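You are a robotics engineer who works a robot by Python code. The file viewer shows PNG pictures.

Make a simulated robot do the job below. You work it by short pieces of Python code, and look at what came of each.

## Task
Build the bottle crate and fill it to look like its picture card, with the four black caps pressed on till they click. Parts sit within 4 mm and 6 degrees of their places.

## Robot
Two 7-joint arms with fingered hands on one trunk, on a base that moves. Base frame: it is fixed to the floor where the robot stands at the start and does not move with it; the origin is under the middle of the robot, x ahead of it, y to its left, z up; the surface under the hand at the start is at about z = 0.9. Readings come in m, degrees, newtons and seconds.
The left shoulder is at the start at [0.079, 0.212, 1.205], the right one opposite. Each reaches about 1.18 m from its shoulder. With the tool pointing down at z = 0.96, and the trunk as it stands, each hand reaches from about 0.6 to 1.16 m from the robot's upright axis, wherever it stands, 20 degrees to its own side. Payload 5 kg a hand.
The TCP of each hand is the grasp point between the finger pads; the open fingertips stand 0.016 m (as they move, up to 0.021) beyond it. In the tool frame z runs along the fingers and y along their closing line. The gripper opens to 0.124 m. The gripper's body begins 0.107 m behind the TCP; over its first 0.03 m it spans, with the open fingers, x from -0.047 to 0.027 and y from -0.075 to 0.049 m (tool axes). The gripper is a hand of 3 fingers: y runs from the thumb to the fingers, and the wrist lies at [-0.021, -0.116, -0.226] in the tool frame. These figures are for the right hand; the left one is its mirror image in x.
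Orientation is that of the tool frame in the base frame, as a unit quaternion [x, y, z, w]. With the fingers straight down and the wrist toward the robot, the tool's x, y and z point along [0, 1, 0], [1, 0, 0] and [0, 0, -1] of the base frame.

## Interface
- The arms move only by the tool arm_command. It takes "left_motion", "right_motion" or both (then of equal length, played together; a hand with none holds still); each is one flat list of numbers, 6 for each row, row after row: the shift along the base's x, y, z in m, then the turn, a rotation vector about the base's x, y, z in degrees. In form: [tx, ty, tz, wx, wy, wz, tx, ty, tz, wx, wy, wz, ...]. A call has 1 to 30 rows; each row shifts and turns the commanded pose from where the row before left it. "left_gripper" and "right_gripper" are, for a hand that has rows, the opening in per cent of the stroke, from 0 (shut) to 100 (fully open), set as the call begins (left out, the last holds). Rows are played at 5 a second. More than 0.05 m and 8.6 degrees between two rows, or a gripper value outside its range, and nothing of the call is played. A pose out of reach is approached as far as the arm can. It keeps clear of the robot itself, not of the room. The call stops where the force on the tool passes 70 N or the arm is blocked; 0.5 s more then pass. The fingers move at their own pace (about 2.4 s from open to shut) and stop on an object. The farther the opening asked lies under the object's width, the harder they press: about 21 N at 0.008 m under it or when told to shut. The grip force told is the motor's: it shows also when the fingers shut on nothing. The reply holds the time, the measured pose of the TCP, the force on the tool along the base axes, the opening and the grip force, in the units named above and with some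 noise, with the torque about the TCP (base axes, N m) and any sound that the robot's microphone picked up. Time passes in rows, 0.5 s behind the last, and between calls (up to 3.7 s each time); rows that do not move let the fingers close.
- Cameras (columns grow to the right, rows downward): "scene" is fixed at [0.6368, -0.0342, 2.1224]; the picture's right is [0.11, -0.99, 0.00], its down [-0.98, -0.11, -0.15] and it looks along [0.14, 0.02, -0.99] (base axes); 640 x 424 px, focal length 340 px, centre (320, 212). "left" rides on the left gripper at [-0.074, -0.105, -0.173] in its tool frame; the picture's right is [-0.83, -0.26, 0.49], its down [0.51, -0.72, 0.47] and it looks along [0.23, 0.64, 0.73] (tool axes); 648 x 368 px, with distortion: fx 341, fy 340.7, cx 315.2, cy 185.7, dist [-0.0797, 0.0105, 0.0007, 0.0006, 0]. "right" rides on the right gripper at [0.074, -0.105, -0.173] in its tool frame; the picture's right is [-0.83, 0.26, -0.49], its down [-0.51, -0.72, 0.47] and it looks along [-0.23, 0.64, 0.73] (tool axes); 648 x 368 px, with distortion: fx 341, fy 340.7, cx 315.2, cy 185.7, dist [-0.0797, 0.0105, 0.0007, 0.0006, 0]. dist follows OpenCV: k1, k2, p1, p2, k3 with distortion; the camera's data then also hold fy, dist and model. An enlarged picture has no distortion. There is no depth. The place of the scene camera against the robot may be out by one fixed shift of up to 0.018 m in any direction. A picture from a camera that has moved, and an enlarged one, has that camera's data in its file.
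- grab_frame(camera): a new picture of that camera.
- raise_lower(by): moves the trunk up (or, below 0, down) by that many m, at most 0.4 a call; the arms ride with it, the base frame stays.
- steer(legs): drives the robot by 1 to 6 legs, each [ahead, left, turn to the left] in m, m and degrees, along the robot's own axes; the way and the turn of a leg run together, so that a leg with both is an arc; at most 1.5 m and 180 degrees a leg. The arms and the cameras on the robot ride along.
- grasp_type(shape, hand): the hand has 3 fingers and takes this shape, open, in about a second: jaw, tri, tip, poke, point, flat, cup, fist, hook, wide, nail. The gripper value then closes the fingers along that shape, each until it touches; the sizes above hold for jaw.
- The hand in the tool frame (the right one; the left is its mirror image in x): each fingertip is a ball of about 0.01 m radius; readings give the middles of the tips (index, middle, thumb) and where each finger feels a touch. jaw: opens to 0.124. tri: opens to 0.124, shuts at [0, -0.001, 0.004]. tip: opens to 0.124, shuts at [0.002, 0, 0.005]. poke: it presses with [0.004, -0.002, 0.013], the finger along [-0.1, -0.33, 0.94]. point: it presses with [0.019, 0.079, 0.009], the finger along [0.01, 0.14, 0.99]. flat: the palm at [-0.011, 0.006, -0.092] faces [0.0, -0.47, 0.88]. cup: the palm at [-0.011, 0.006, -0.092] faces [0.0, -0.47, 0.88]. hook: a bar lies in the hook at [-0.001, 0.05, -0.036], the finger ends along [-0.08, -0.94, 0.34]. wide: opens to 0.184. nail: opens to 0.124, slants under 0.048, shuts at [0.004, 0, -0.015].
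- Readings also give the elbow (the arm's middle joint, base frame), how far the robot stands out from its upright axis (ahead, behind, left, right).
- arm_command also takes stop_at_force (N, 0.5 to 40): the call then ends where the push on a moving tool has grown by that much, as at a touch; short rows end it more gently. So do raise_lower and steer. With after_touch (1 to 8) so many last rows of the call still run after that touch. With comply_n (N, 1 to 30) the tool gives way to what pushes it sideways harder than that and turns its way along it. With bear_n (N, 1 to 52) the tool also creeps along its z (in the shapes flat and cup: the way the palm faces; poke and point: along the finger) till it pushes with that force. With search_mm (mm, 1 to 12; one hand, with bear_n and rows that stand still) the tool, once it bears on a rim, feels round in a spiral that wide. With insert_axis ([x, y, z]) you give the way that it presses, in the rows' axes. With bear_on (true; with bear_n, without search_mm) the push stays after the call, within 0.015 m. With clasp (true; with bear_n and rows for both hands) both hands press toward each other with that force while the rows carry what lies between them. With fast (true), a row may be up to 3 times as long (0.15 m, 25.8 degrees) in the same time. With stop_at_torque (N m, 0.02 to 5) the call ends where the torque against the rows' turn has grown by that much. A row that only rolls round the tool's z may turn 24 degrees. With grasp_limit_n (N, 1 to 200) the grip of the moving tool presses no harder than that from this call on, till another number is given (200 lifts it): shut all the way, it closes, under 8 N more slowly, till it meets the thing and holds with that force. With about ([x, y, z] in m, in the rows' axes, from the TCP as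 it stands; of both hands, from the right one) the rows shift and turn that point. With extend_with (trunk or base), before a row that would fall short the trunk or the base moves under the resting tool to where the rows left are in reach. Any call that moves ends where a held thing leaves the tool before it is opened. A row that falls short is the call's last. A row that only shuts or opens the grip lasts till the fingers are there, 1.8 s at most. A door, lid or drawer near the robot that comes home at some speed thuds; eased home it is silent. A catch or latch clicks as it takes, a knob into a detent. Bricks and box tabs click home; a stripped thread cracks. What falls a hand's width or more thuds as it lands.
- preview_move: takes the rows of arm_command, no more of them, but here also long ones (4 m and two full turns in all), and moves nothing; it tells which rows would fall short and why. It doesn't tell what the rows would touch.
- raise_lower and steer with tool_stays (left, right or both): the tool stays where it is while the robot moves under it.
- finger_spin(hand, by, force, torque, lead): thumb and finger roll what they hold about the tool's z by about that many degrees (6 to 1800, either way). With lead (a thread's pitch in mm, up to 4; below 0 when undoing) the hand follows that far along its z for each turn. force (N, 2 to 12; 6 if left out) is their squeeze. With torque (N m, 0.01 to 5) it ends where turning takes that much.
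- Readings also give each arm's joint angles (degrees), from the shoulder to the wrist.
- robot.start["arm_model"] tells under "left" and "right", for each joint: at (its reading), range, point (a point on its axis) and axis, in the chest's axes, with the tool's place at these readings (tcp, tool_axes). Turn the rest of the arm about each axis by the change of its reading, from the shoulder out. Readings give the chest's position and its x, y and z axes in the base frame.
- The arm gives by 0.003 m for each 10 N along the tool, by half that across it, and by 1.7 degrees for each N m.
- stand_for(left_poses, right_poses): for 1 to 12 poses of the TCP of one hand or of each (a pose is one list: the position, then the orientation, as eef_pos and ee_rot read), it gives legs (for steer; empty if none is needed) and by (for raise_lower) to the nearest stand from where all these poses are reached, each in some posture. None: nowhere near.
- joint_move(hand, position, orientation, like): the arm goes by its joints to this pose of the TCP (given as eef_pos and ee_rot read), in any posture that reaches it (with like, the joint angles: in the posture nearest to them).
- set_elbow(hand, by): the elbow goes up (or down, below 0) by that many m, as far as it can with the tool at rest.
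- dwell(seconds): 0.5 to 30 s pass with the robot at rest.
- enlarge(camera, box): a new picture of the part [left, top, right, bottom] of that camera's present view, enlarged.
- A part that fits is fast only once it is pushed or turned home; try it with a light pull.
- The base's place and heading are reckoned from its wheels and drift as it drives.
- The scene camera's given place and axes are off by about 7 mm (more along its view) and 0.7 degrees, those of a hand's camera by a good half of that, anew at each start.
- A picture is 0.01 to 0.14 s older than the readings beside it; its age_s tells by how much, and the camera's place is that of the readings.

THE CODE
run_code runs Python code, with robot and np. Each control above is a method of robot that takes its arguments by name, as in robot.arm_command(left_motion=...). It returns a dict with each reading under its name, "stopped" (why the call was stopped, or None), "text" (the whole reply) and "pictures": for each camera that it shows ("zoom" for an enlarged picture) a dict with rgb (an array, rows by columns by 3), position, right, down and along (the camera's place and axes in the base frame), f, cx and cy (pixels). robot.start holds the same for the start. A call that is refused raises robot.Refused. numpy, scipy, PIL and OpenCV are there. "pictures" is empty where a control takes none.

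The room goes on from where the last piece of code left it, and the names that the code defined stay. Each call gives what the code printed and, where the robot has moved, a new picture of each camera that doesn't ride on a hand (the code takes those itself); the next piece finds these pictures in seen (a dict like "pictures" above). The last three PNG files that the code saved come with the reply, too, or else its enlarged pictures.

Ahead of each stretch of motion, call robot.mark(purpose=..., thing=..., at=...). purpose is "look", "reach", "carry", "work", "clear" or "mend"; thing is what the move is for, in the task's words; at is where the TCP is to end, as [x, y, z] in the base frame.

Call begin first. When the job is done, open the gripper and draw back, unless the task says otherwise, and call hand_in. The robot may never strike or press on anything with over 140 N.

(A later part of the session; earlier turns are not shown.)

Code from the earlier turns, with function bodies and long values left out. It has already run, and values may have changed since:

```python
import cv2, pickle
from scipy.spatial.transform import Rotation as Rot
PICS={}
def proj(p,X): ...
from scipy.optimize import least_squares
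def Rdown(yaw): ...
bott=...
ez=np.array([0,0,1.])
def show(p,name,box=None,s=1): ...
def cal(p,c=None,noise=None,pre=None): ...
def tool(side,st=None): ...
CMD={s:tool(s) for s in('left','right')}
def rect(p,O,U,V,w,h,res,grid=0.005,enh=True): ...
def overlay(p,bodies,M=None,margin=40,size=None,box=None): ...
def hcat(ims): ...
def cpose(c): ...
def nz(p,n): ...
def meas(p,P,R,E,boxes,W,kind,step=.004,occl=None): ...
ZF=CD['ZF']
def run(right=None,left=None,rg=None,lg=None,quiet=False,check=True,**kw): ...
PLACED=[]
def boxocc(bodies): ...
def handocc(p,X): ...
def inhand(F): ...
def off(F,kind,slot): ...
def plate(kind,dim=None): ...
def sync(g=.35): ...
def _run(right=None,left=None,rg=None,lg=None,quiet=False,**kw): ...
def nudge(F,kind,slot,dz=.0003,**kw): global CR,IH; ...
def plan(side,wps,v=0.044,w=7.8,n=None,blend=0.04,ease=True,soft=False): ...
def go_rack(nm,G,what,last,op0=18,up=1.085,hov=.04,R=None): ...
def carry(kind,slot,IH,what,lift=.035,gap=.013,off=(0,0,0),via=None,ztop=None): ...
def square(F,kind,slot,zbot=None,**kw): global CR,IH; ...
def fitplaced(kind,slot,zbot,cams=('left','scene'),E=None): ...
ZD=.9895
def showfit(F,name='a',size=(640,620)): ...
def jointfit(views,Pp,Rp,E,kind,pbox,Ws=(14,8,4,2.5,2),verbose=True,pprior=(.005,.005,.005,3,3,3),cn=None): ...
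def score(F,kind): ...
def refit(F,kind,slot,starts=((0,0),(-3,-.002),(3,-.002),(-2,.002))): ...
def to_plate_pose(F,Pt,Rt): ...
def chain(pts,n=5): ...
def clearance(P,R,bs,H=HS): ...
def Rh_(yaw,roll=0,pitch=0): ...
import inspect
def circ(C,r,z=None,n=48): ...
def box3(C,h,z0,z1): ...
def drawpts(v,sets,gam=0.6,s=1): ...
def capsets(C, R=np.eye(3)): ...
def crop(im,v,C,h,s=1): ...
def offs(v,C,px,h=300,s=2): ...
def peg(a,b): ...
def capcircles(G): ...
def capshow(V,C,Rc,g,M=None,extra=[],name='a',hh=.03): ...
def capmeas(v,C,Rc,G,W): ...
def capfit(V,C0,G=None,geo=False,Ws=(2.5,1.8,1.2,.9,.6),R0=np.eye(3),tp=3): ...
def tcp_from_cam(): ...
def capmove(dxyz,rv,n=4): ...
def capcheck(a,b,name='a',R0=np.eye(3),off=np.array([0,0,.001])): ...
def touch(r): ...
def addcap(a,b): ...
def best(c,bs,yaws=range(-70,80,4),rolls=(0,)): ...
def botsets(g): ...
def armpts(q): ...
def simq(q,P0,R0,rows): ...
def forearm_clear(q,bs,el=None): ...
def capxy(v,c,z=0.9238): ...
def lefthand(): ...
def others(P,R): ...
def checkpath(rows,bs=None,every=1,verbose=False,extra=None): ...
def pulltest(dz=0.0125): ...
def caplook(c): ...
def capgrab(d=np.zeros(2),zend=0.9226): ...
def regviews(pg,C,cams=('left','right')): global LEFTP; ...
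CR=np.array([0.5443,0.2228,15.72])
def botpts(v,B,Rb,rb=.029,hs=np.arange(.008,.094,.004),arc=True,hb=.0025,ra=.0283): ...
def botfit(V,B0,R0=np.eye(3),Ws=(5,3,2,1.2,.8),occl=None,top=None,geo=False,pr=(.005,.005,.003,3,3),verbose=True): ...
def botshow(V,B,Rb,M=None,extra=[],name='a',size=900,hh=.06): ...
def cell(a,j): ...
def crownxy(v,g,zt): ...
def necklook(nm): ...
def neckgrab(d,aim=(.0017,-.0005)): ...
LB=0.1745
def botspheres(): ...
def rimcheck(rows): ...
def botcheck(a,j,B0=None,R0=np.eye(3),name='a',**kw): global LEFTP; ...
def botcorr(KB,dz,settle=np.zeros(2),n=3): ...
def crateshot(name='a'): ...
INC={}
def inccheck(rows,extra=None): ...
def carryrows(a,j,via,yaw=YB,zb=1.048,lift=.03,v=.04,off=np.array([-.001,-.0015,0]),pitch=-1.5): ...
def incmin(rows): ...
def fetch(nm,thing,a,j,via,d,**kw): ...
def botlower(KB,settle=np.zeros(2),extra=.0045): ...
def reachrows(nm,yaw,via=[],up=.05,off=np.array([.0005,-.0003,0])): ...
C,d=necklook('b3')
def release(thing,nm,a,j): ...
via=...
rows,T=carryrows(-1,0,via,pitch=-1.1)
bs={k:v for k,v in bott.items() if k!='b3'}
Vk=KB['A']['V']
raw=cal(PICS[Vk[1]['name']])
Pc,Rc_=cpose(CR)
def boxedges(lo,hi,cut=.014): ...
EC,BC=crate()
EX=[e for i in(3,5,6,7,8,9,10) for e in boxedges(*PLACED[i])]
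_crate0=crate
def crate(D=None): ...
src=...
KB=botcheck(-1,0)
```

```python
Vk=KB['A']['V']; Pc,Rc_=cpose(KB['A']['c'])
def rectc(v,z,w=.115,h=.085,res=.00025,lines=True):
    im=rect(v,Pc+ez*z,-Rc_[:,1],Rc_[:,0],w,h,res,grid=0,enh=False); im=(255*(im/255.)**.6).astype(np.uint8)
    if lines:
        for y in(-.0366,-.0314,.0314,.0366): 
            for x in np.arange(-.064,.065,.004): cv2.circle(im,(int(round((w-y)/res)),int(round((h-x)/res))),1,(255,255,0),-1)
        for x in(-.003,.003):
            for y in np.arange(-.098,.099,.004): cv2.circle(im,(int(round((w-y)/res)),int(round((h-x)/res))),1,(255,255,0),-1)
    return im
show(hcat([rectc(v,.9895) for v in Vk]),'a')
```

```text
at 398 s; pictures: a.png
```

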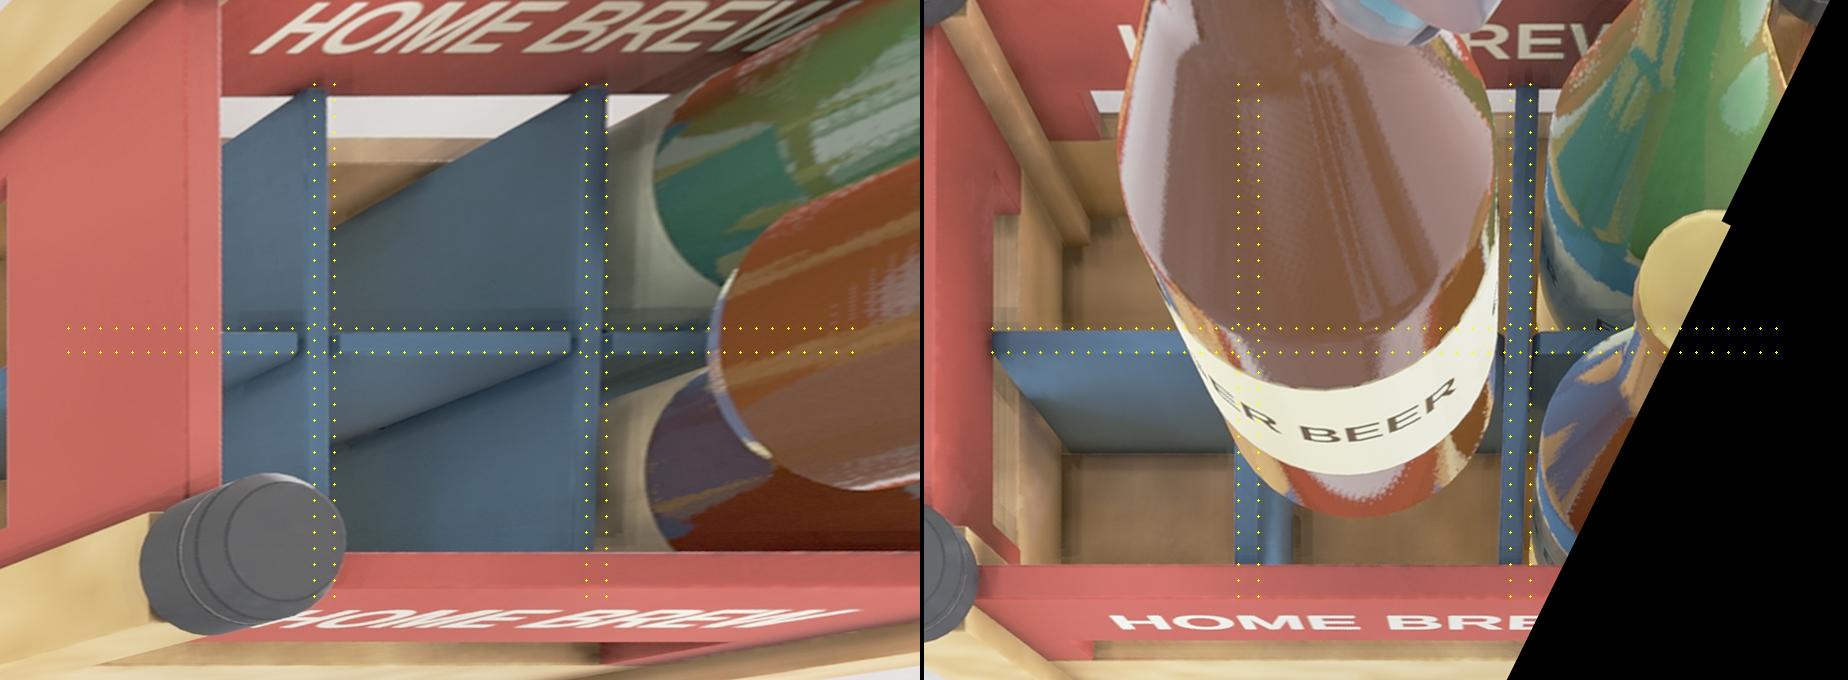

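```python
KB['d'][:2]=[.0012,.0010]
r=botlower(KB)
crateshot()
```

```text
correct shift mm [-0.5  0.2] turn [-0.41  0.23  0.  ] foot by turn [-0.7 -1.2  0. ]
right t 404.9 pos [0.5123 0.2145 1.0899] err mm [1.3 1.9 0.5] roterr [-0.11  0.19 -0.16] F [0.3, -0.2, -5.1] T [0.0, -0.04, 0.02] w 0.0216 g 20.1 stopped stopped in row 30 (right hand): the force on the tool changed by as much as was asked; the commanded pose now lies on the row's line, as far along as the tool got ["right joints allow a turn about the tool's z of: [350.0, -40.0]", "stopped in row 30 (right hand): the force on the tool changed by as much as was asked; the commanded pose now lies on the row's line, as far along as the tool got"]
['right_touch: [[0.0036, 0.0125, 0.0051], -, [0.0016, -0.0137, 0.0031]]']
 foot over floor mm 0.8
at 405 s; pictures: scene, a.png
```

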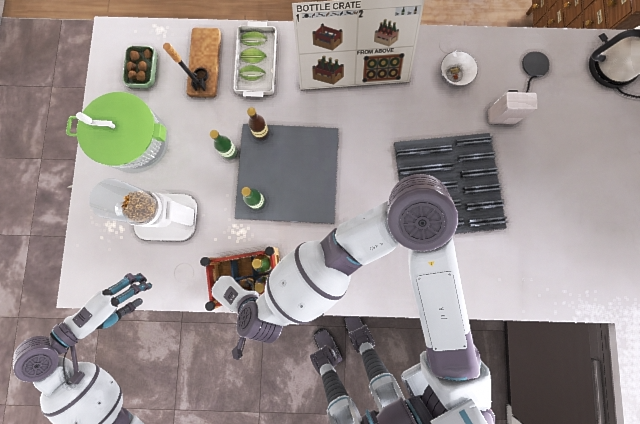

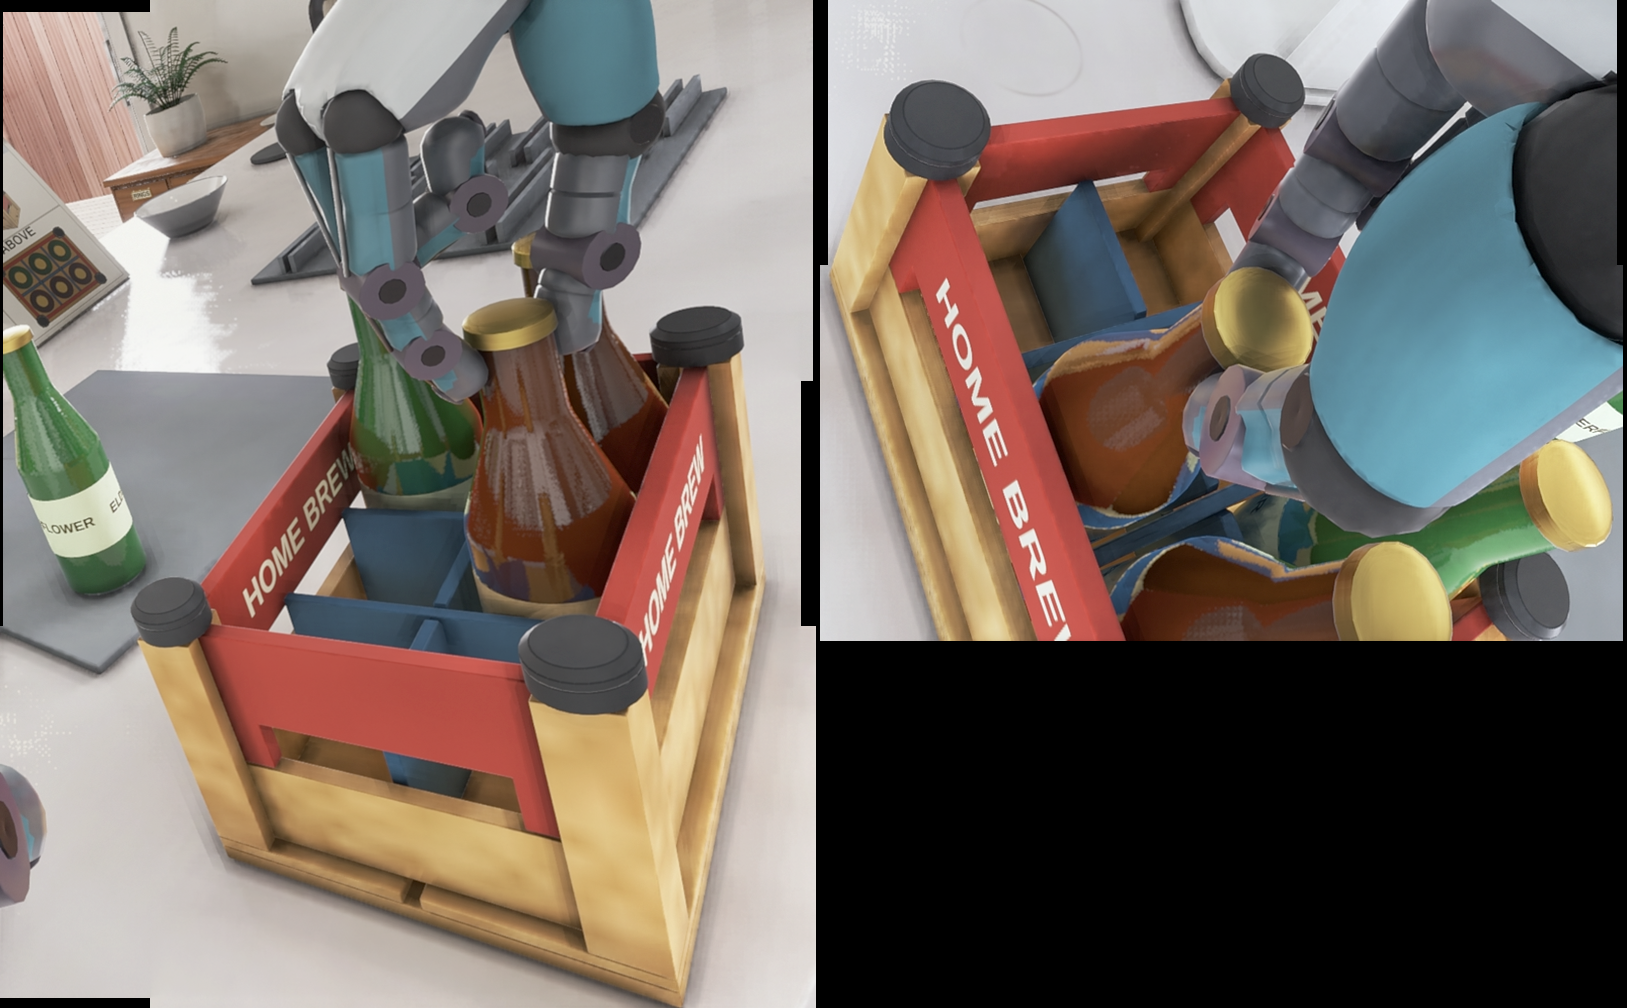

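```python
release('brown bottle','b3',-1,0)
rows,T=reachrows('g3',52,via=[(np.array([0.60,0.22,1.155]),Rdown(58))],up=.05)
Tm=checkpath(rows); inccheck(rows); assert Tm.min()>.005
robot.mark(purpose='reach',thing='green bottle',at=[float(x) for x in T])
r=run(rows)
C,d=necklook('g3')
```

```text
released 0.046 [-0.5, 0.4, -0.4] []
rows 13 min hand/forearm/left/disp mm [  8. 187. 157. 138.] at rows [10 12  1  9] q end [ 131.   27. -121.  101. -110.   47. -113.]
 vs crate bottles mm [(7, 'b3'), (23, 'b3'), (38, 'b3'), (38, 'g2'), (42, 'g2'), (68, 'g2'), (101, 'g2'), (134, 'g2')] min 7
right t 409.0 pos [0.8162 0.2305 1.0838] err mm [2.  2.1 0.3] roterr [-0.15 -0.07  0.08] F [0.7, 0.5, 0.9] T [0.02, -0.02, 0.02] w 0.0509 g 0.1 stopped None ["right joints allow a turn about the tool's z of: [330.0, -30.0]"]
 crown n 40 res 0.12
 crown [0.8139 0.2303 1.096 ] tool [  1.7  -1.6 -12.2]
at 409 s; pictures: scene, a.png
```

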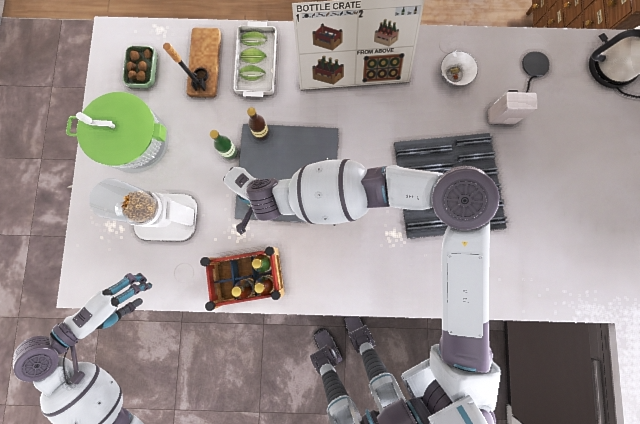

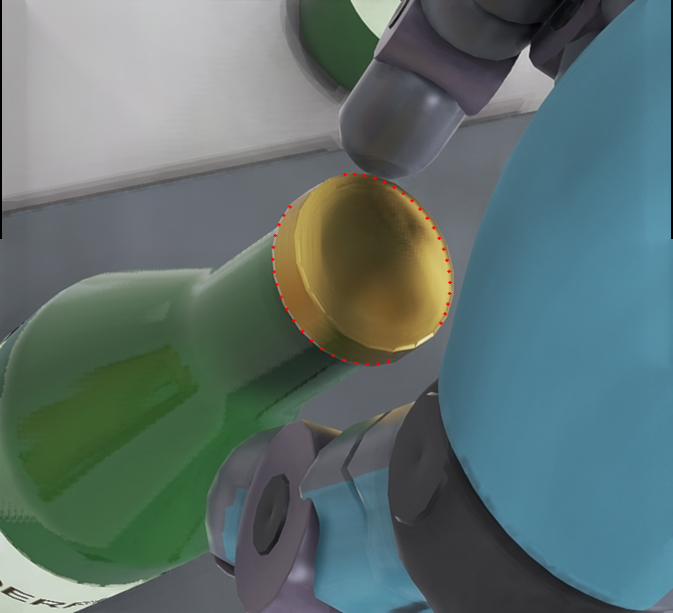

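```python
via=[(np.array([0.775,0.24,1.195]),Rdown(54)),(np.array([0.70,0.25,1.245]),Rh_(57,0,-.7))]
KB=fetch('g3','green bottle',1,0,via,np.array([.0017,-.0008,0]),pitch=-0.9)
```

```text
right t 410.9 pos [0.8159 0.2306 1.0839] err mm [1.9 2.4 0.4] roterr [-0.04 -0.11  0.08] F [0.5, 1.3, 0.5] T [0.03, -0.03, -0.01] w 0.0215 g 20.5 stopped None ["right joints allow a turn about the tool's z of: [330.0, -30.0]"]
['right_touch: [[0.0021, 0.0122, 0.0053], -, [0.0013, -0.0134, 0.0021]]']
rows 13 min hand/forearm/left/disp mm [149. 338. 172. 120.] at rows [ 0  0 11  5] q end [ 145.   20. -110.  118. -102.   56. -101.]
 foot over cap tops, mm: at entry 25 min 6
 min vs crate bottles mm 24
right t 413.9 pos [0.5794 0.2314 1.2234] err mm [1.9 0.5 0.9] roterr [-0.01  0.24  0.07] F [0.4, 0.2, -4.1] T [-0.05, -0.01, 0.01] w 0.0214 g 20.2 stopped None ["right joints allow a turn about the tool's z of: [320.0, -40.0]"]
['right_touch: [[0.003, 0.0121, 0.0049], -, [0.0016, -0.0141, 0.0033]]']
 crate [ 0.5443  0.2216 15.696 ] d [ 0.04 -1.21] -0.02  body d [ 0. -0. -0.] [ 0. -0. -0.]
   left [ 0.2  0.2 -0. ] [-0.02 -0.01 -0.07] [('crate', 526, 0.5)]
   right [-0.8 -0.4 -3.4] [ 0.04 -0.18  0.26] [('crate', 257, 0.83)]
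 bottle [ 576.7  228.9 1047.5] tilt [-1.37 -0.57] [(61, 0.25), (47, 0.09)] 
 foot-cell world [ -0.5  -1.9 132.9] crate axes [ -1.   -1.7 132.9]  neck-cell [ -2.2   2.2 307.3]  neck in hand [ 4.7 -0.8  1.5]
at 414 s; pictures: scene, a.png
```

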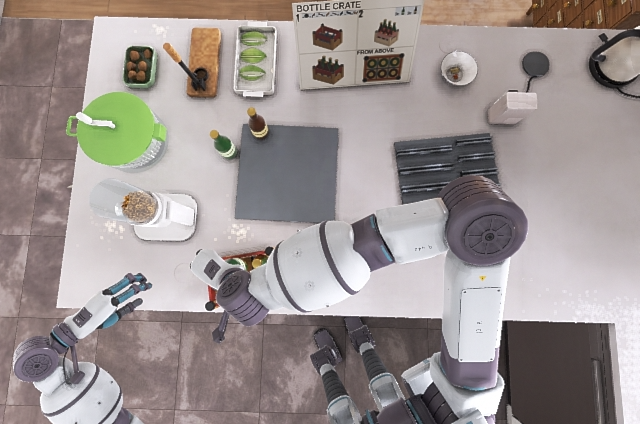

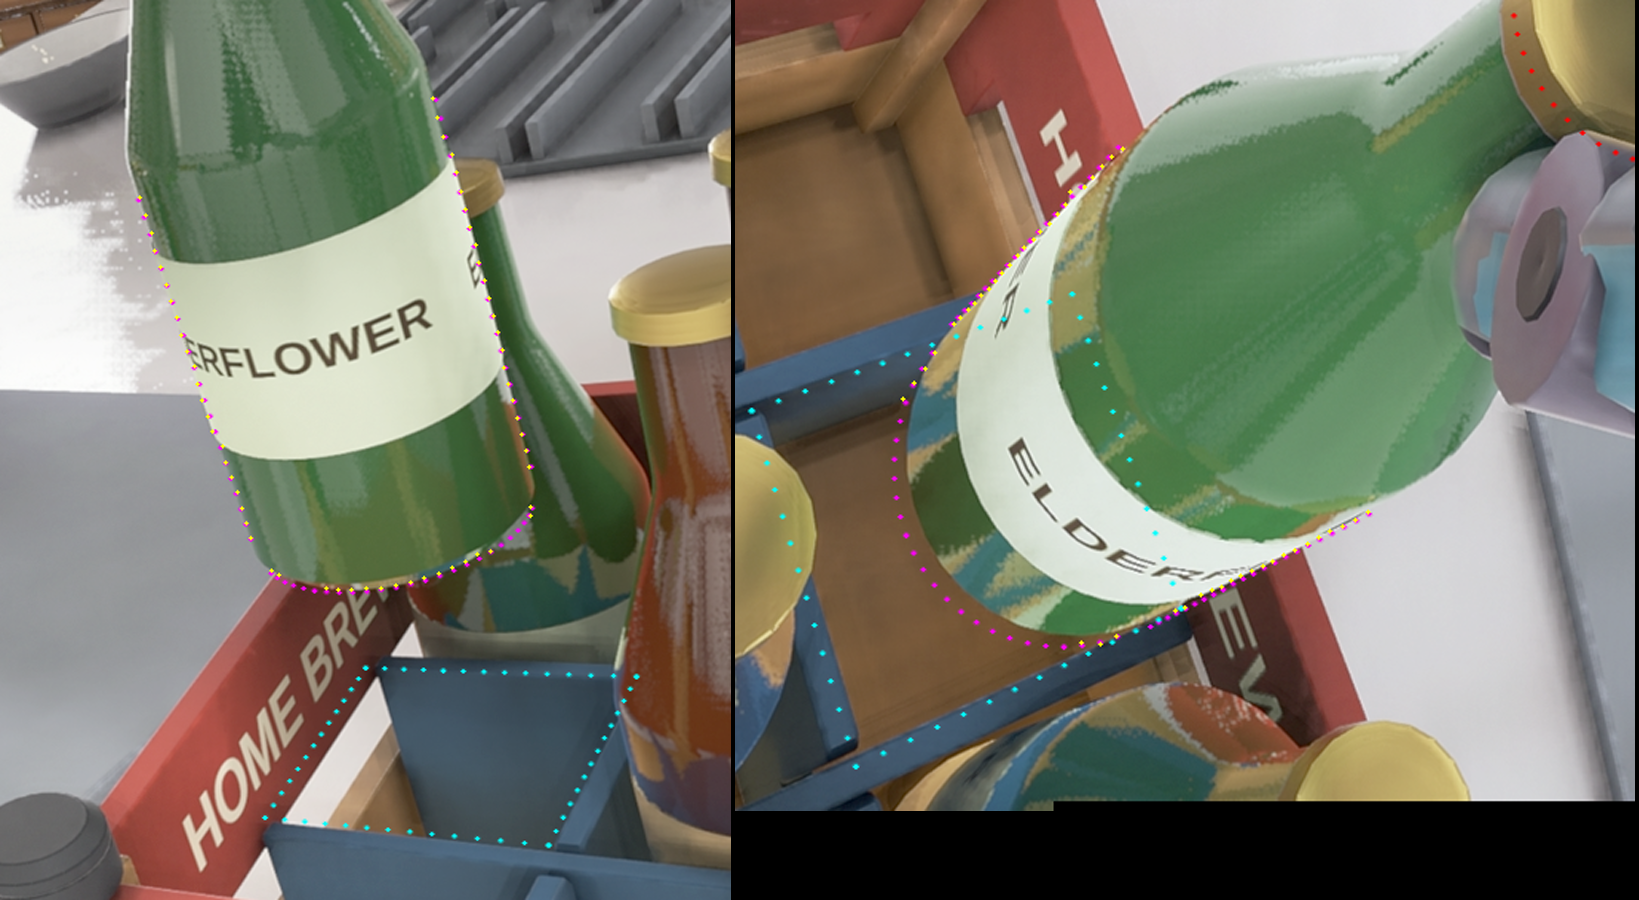

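```python
def regcam(v,c,B0,starts=14,seed=0):
    EC,BC=crate(); BC=BC+PLACED; Pc,Rc=cpose(c); rng=np.random.default_rng(seed)
    pb=[(np.array([-.032,-.032,-.004]),np.array([.032,.032,.13])),(np.array([-.018,-.018,.13]),np.array([.018,.018,.19]))]
    o1=boxocc([(B0,np.eye(3),pb)]); pr=np.r_[[.0015]*3,[.003]*3]; out=[]
    for s in range(starts):
        x=np.zeros(6) if s==0 else rng.normal(size=6)*pr*[1,1,1,.5,.5,.5]
        for W in(6,3.5,2.5):
            i,q,n,w,X=meas(nz(v,x),Pc,Rc,EC,BC,W,None,occl=lambda p,X:o1(p,X)|handocc(p,X)); Xw=X[i]@Rc.T+Pc
            g=lambda x:np.sum((proj(nz(v,x),Xw)-q)*n,1)
            x=least_squares(lambda x:np.r_[g(x)*w,np.tile(x/pr*.3,30)],x,x_scale=1e-3,loss='cauchy',f_scale=max(.8,W/4),max_nfev=25).x
        e=g(x); out.append((float(np.sum(w*np.exp(-.5*(e/.8)**2))),x))
    out.sort(key=lambda t:-t[0])
    for sc,x in out[:3]+out[-1:]: print('   score',round(sc,1),(x[:3]*1e3).round(1),np.degrees(x[3:]).round(2))
    return nz(v,out[0][1])
def botcheck2(a,j,KB,name='a'):
    P,R=tool('right'); top=P+R@np.array([.003,0,0]); A=KB['A']; B0=top-[0,0,LB]
    raw=cal(PICS[A['V'][1]['name']]); V=[A['V'][0],regcam(raw,A['c'],B0)]
    B,Rb,M=botfit(V,B0,np.eye(3),occl=handocc,top=(top,LB,.7))
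    c0=CR.copy(); globals()['CR']=A['c']; c=cell(a,j); Pc,Rc=cpose(CR); globals()['CR']=c0
    print(' foot-cell world',((B-c)*1e3).round(1),'crate axes',(Rc.T@(B-c)*1e3).round(1),' neck-cell',((B+Rb[:,2]*LB-c)*1e3).round(1),' neck in hand',(R.T@(B+Rb[:,2]*LB-P)*1e3).round(1))
    sq=lambda z:np.array([c*[1,1,0]+Rc@np.array([x,y,z]) for t in np.linspace(-1,1,14) for x,y in[(t*.0312,.0312),(t*.0312,-.0312),(.0312,t*.0312),(-.0312,t*.0312)]])
    botshow(V,B,Rb,M,extra=[(sq(ZD),(0,255,255))],name=name)
    return dict(A=dict(A,V=V),B=B,Rb=Rb,c=c,d=B-c,tilt=np.degrees(Rot.from_matrix(Rb).as_rotvec()))
KB=botcheck2(1,0,KB)
```

```text
score 248.4 [-1.9 -1.4  0.1] [-0.03  0.06 -0.06]
   score 203.9 [ 0.5 -0.5 -0.5] [-0.09  0.33 -0.02]
   score 190.9 [-1.  -0.6 -1.2] [-0.06  0.09  0.  ]
   score 103.1 [-1.2  0.3  1. ] [ 0.27 -0.28 -0.02]
 bottle [ 577.4  228.8 1047.4] tilt [-0.91 -0.84] [(61, 0.19), (67, 0.2)] 
 foot-cell world [  0.2  -2.  132.8] crate axes [ -0.3  -2.  132.8]  neck-cell [ -2.4   0.7 307.2]  neck in hand [ 4.1 -2.1  1.6]
at 414 s; pictures: a.png
```

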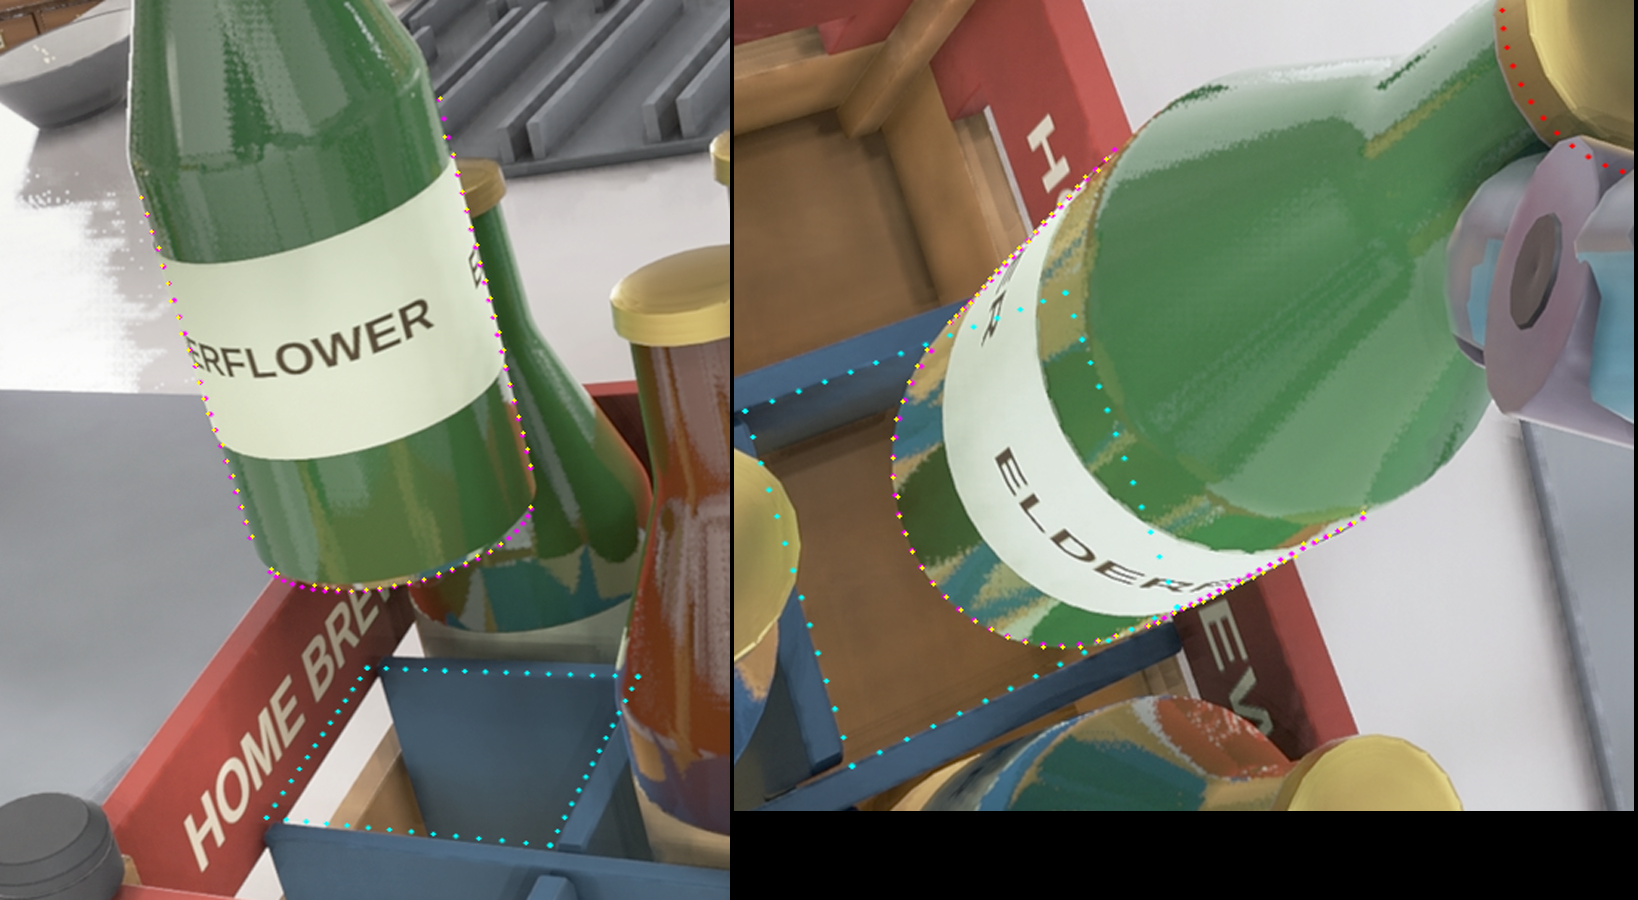

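```python
r=botlower(KB)
crateshot()
```

```text
correct shift mm [-0.8  1. ] turn [ 0.33 -0.19 -0.  ] foot by turn [ 0.6  1.  -0. ]
right t 420.4 pos [0.5765 0.2334 1.0906] err mm [-0.2  1.5  0.5] roterr [-0.03  0.23  0.07] F [0.5, -0.2, -3.3] T [0.03, -0.05, -0.03] w 0.0214 g 20.7 stopped stopped in row 30 (right hand): the force on the tool changed by as much as was asked; the commanded pose now lies on the row's line, as far along as the tool got ["right joints allow a turn about the tool's z of: [320.0, -40.0]", "stopped in row 30 (right hand): the force on the tool changed by as much as was asked; the commanded pose now lies on the row's line, as far along as the tool got"]
['right_touch: [[0.0034, 0.0122, 0.0053], -, [0.0018, -0.0142, 0.004]]']
 foot over floor mm 1.5
at 420 s; pictures: scene, a.png
```

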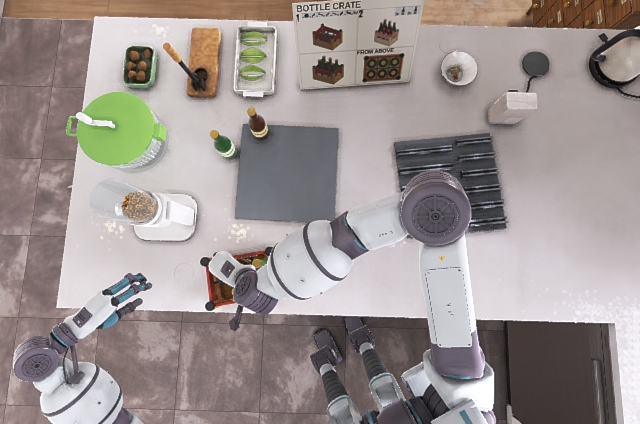

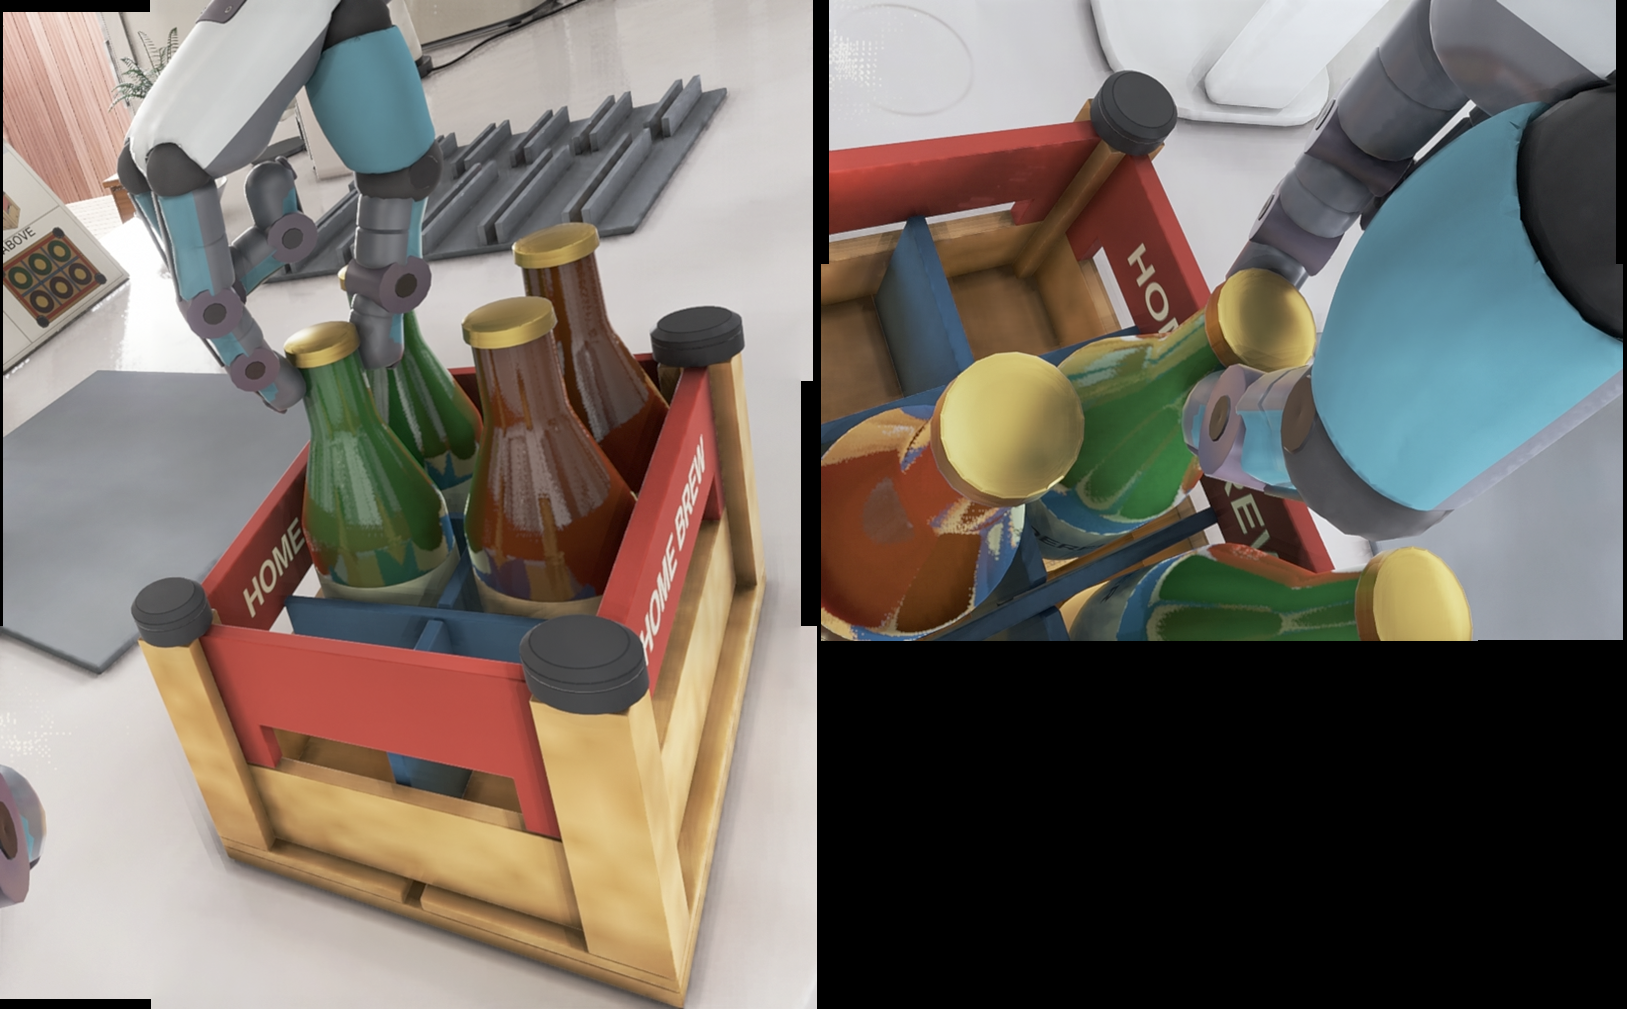

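```python
release('green bottle','g3',1,0)
rows,T=reachrows('b1',42,via=[(np.array([0.66,0.235,1.155]),Rdown(57))],up=.05)
Tm=checkpath(rows); inccheck(rows); assert Tm.min()>.005
robot.mark(purpose='reach',thing='brown bottle',at=[float(x) for x in T])
r=run(rows)
C,d=necklook('b1')
```

```text
released 0.0485 [0.2, 0.9, -0.6] []
rows 17 min hand/forearm/left/disp mm [  8. 187. 159. 127.] at rows [14 16  0  6] q end [ 119.   21. -116.   57.  -88.   45. -147.]
 vs crate bottles mm [(8, 'g3'), (24, 'g3'), (40, 'g2'), (65, 'g2'), (98, 'g2'), (133, 'g2'), (171, 'g2'), (212, 'g2')] min 8
right t 425.8 pos [1.0746 0.2487 1.0843] err mm [-0.1 -0.3  0.9] roterr [-0.05 -0.1  -0.01] F [0.6, 0.4, -0.4] T [-0.03, 0.0, 0.01] w 0.0507 g 0.1 stopped None ["right joints allow a turn about the tool's z of: [80.0, -10.0]"]
 crown n 40 res 0.3
 crown [1.0748 0.2502 1.0959] tool [  0.9   1.2 -11.6]
at 426 s; pictures: scene, a.png
```

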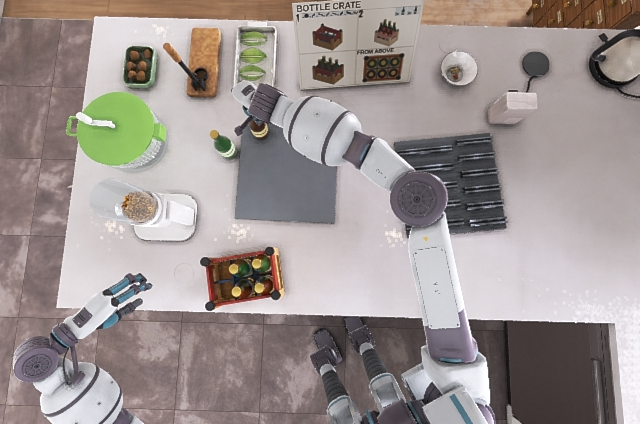

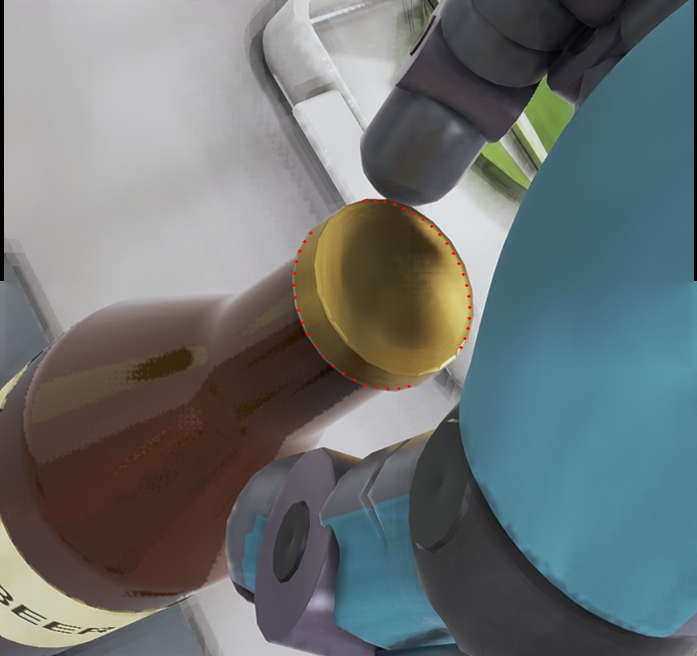

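```python
via=[(np.array([0.92,0.262,1.175]),Rdown(48)),(np.array([0.71,0.305,1.243]),Rh_(55,0,-.6)),(np.array([0.60,0.31,1.241]),Rh_(58,0,-1))]
KB=fetch('b1','brown bottle',-1,1,via,np.array([.0017,-.0003,0]),pitch=-1.1)
KB=botcheck2(-1,1,KB)
```

```text
right t 427.7 pos [1.076  0.2501 1.0843] err mm [1.1 0.9 0.9] roterr [-0.05 -0.1  -0.01] F [-0.1, -0.4, -0.4] T [0.02, -0.01, -0.06] w 0.0232 g 21.5 stopped None ["right joints allow a turn about the tool's z of: [80.0, -10.0]"]
['right_touch: [[0.0028, 0.0107, 0.0046], -, [0.0012, -0.0136, 0.0023]]']
rows 20 min hand/forearm/left/disp mm [ 43. 247. 104.  63.] at rows [ 3  0 16 12] q end [ 147.    9. -109.  116. -100.   57.  -92.]
 foot over cap tops, mm: at entry 25 min 6
 min vs crate bottles mm 25
right t 432.2 pos [0.4929 0.2776 1.2231] err mm [-0.1 -0.2  0.6] roterr [-0.1   0.2  -0.16] F [0.4, -0.6, -5.5] T [0.0, -0.02, -0.01] w 0.0204 g 18.3 stopped None ["right joints allow a turn about the tool's z of: [310.0, -50.0]"]
['right_touch: [[0.0023, 0.0111, 0.0052], -, [0.0025, -0.0141, 0.0029]]']
 crate [ 0.5449  0.2221 15.7324] d [ 0.61 -0.75] 0.01  body d [-0. -0.  0.] [-0.  0.  0.]
   left [0.2 0.2 0.4] [ 0.03 -0.02  0.02] [('crate', 502, 0.42)]
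   right [-0.8 -0.5  0.2] [ 0.04 -0.02  0.  ] [('crate', 120, 0.32)]
 bottle [ 491.   276.2 1047.5] tilt [-0.33 -0.26] [(65, 0.2), (69, 0.14)] 
 foot-cell world [ -2.3  -2.  132.9] crate axes [ -2.7  -1.3 132.9]  neck-cell [ -3.1  -1.  307.4]  neck in hand [ 2.1 -1.7  1.1]
   score 91.3 [-0.4 -0.3 -1.2] [-0.05  0.08  0.03]
   score 88.1 [-1.2 -0.7  0.6] [ 0.05 -0.06  0.02]
   score 87.6 [-0.9 -0.6  0.3] [ 0.05 -0.03 -0.01]
   score 37.8 [ 0.7 -0.5  0. ] [ 0.01 -0.04  0.02]
 bottle [ 490.3  275.7 1047.7] tilt [-0.65  0.17] [(68, 0.34), (67, 0.16)] 
 foot-cell world [ -3.   -2.5 133.1] crate axes [ -3.5  -1.6 133.1]  neck-cell [ -2.4  -0.5 307.6]  neck in hand [ 1.8 -1.   0.9]
at 432 s; pictures: scene, a.png
```

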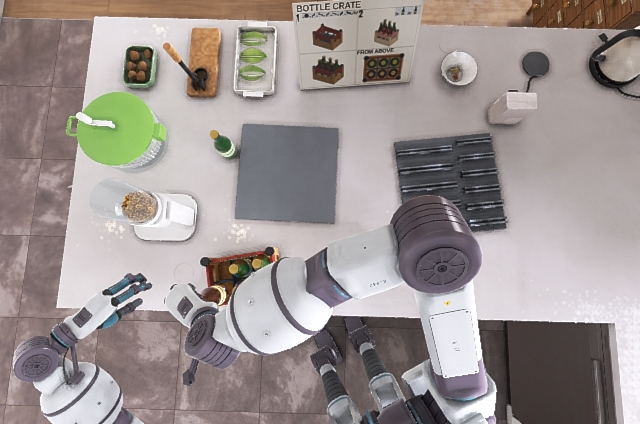

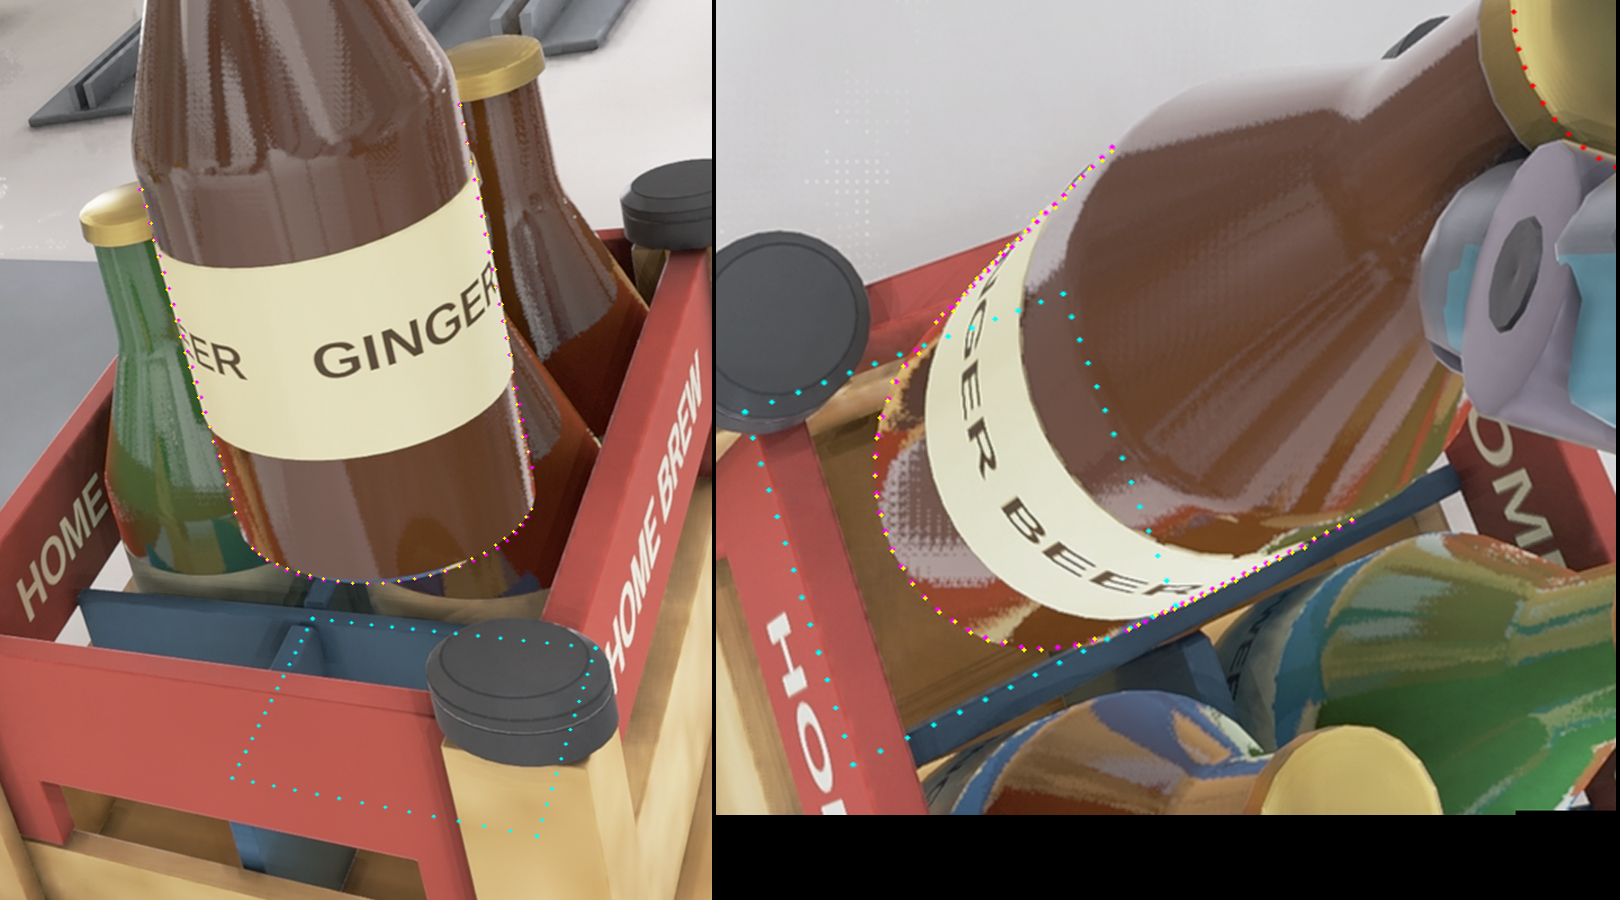

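```python
KB['d'][:2]=[-.0025,-.0027]
r=botlower(KB,settle=np.array([-.0006,-.0008]))
crateshot()
```

```text
correct shift mm [0.9 0.2] turn [ 0.57 -0.32 -0.  ] foot by turn [ 1.   1.7 -0. ]
right t 438.7 pos [0.4935 0.2799 1.0921] err mm [-0.5  1.9  0.5] roterr [-0.28  0.18 -0.05] F [-0.5, -0.2, -3.5] T [-0.02, 0.02, 0.02] w 0.0202 g 17.0 stopped stopped in row 30 (right hand): the force on the tool changed by as much as was asked; the commanded pose now lies on the row's line, as far along as the tool got ["right joints allow a turn about the tool's z of: [340.0, -40.0]", "stopped in row 30 (right hand): the force on the tool changed by as much as was asked; the commanded pose now lies on the row's line, as far along as the tool got"]
['right_touch: [[0.0021, 0.0111, 0.0054], -, [0.0017, -0.014, 0.0029]]']
 foot over floor mm 3.0
at 439 s; pictures: scene, a.png
```

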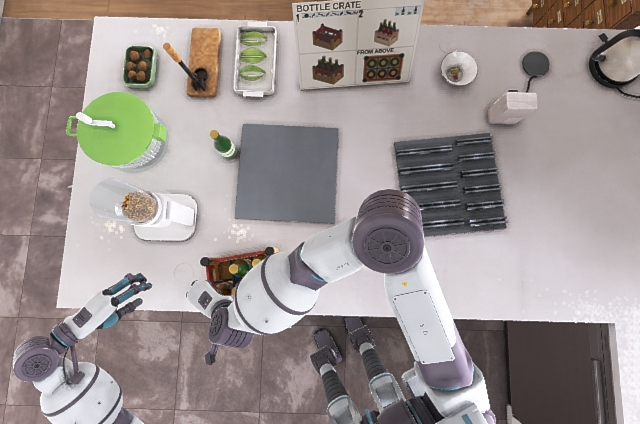

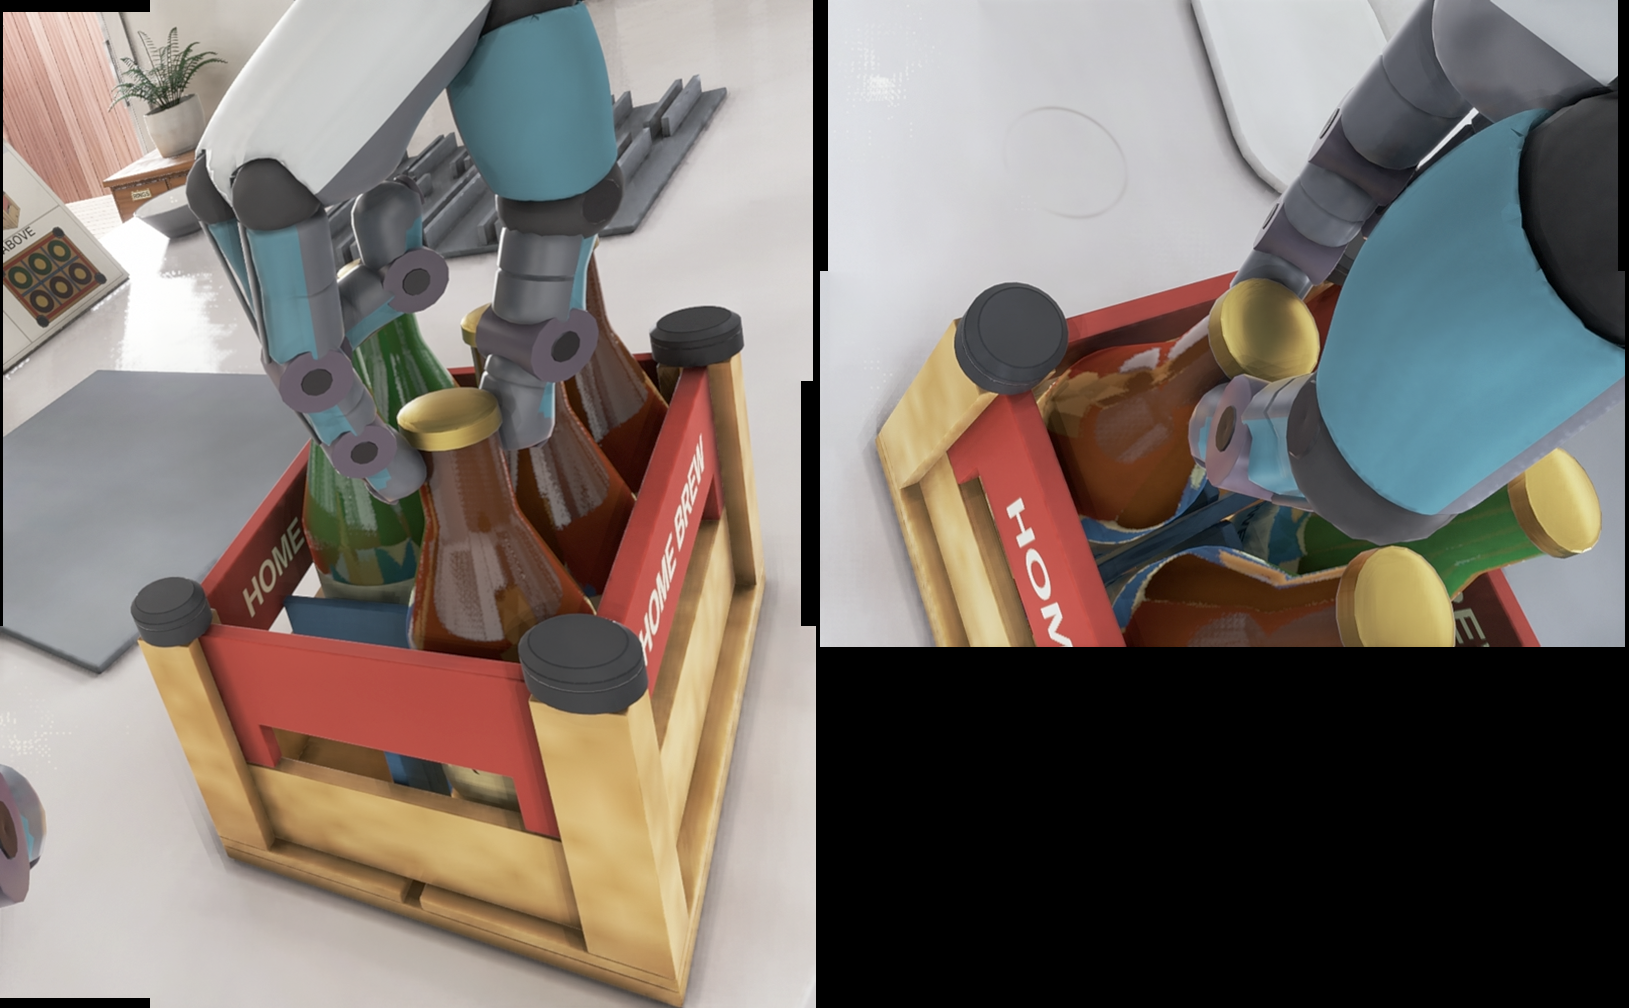

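```python
release('brown bottle','b1',-1,1)
rows,T=reachrows('g1',45,via=[(np.array([0.60,0.295,1.155]),Rdown(58)),(np.array([0.80,0.315,1.155]),Rdown(51))],up=.05)
Tm=checkpath(rows); inccheck(rows); assert Tm.min()>.005
robot.mark(purpose='reach',thing='green bottle',at=[float(x) for x in T])
r=run(rows)
C,d=necklook('g1')
```

```text
released 0.0446 [0.6, -0.2, 0.8] []
rows 18 min hand/forearm/left/disp mm [  2. 180.  90.  52.] at rows [16 17  1  9] q end [ 119.   10. -117.   53.  -89.   45. -142.]
 vs crate bottles mm [(8, 'b1'), (23, 'b1'), (36, 'b1'), (39, 'g3'), (48, 'g3'), (73, 'g3'), (106, 'g3'), (140, 'g3')] min 8
Traceback (most recent call last):
  File "code175", line 3, in <module>
    Tm=checkpath(rows); inccheck(rows); assert Tm.min()>.005
                                               ^^^^^^^^^^^^^
AssertionError
at 440 s; pictures: scene
```

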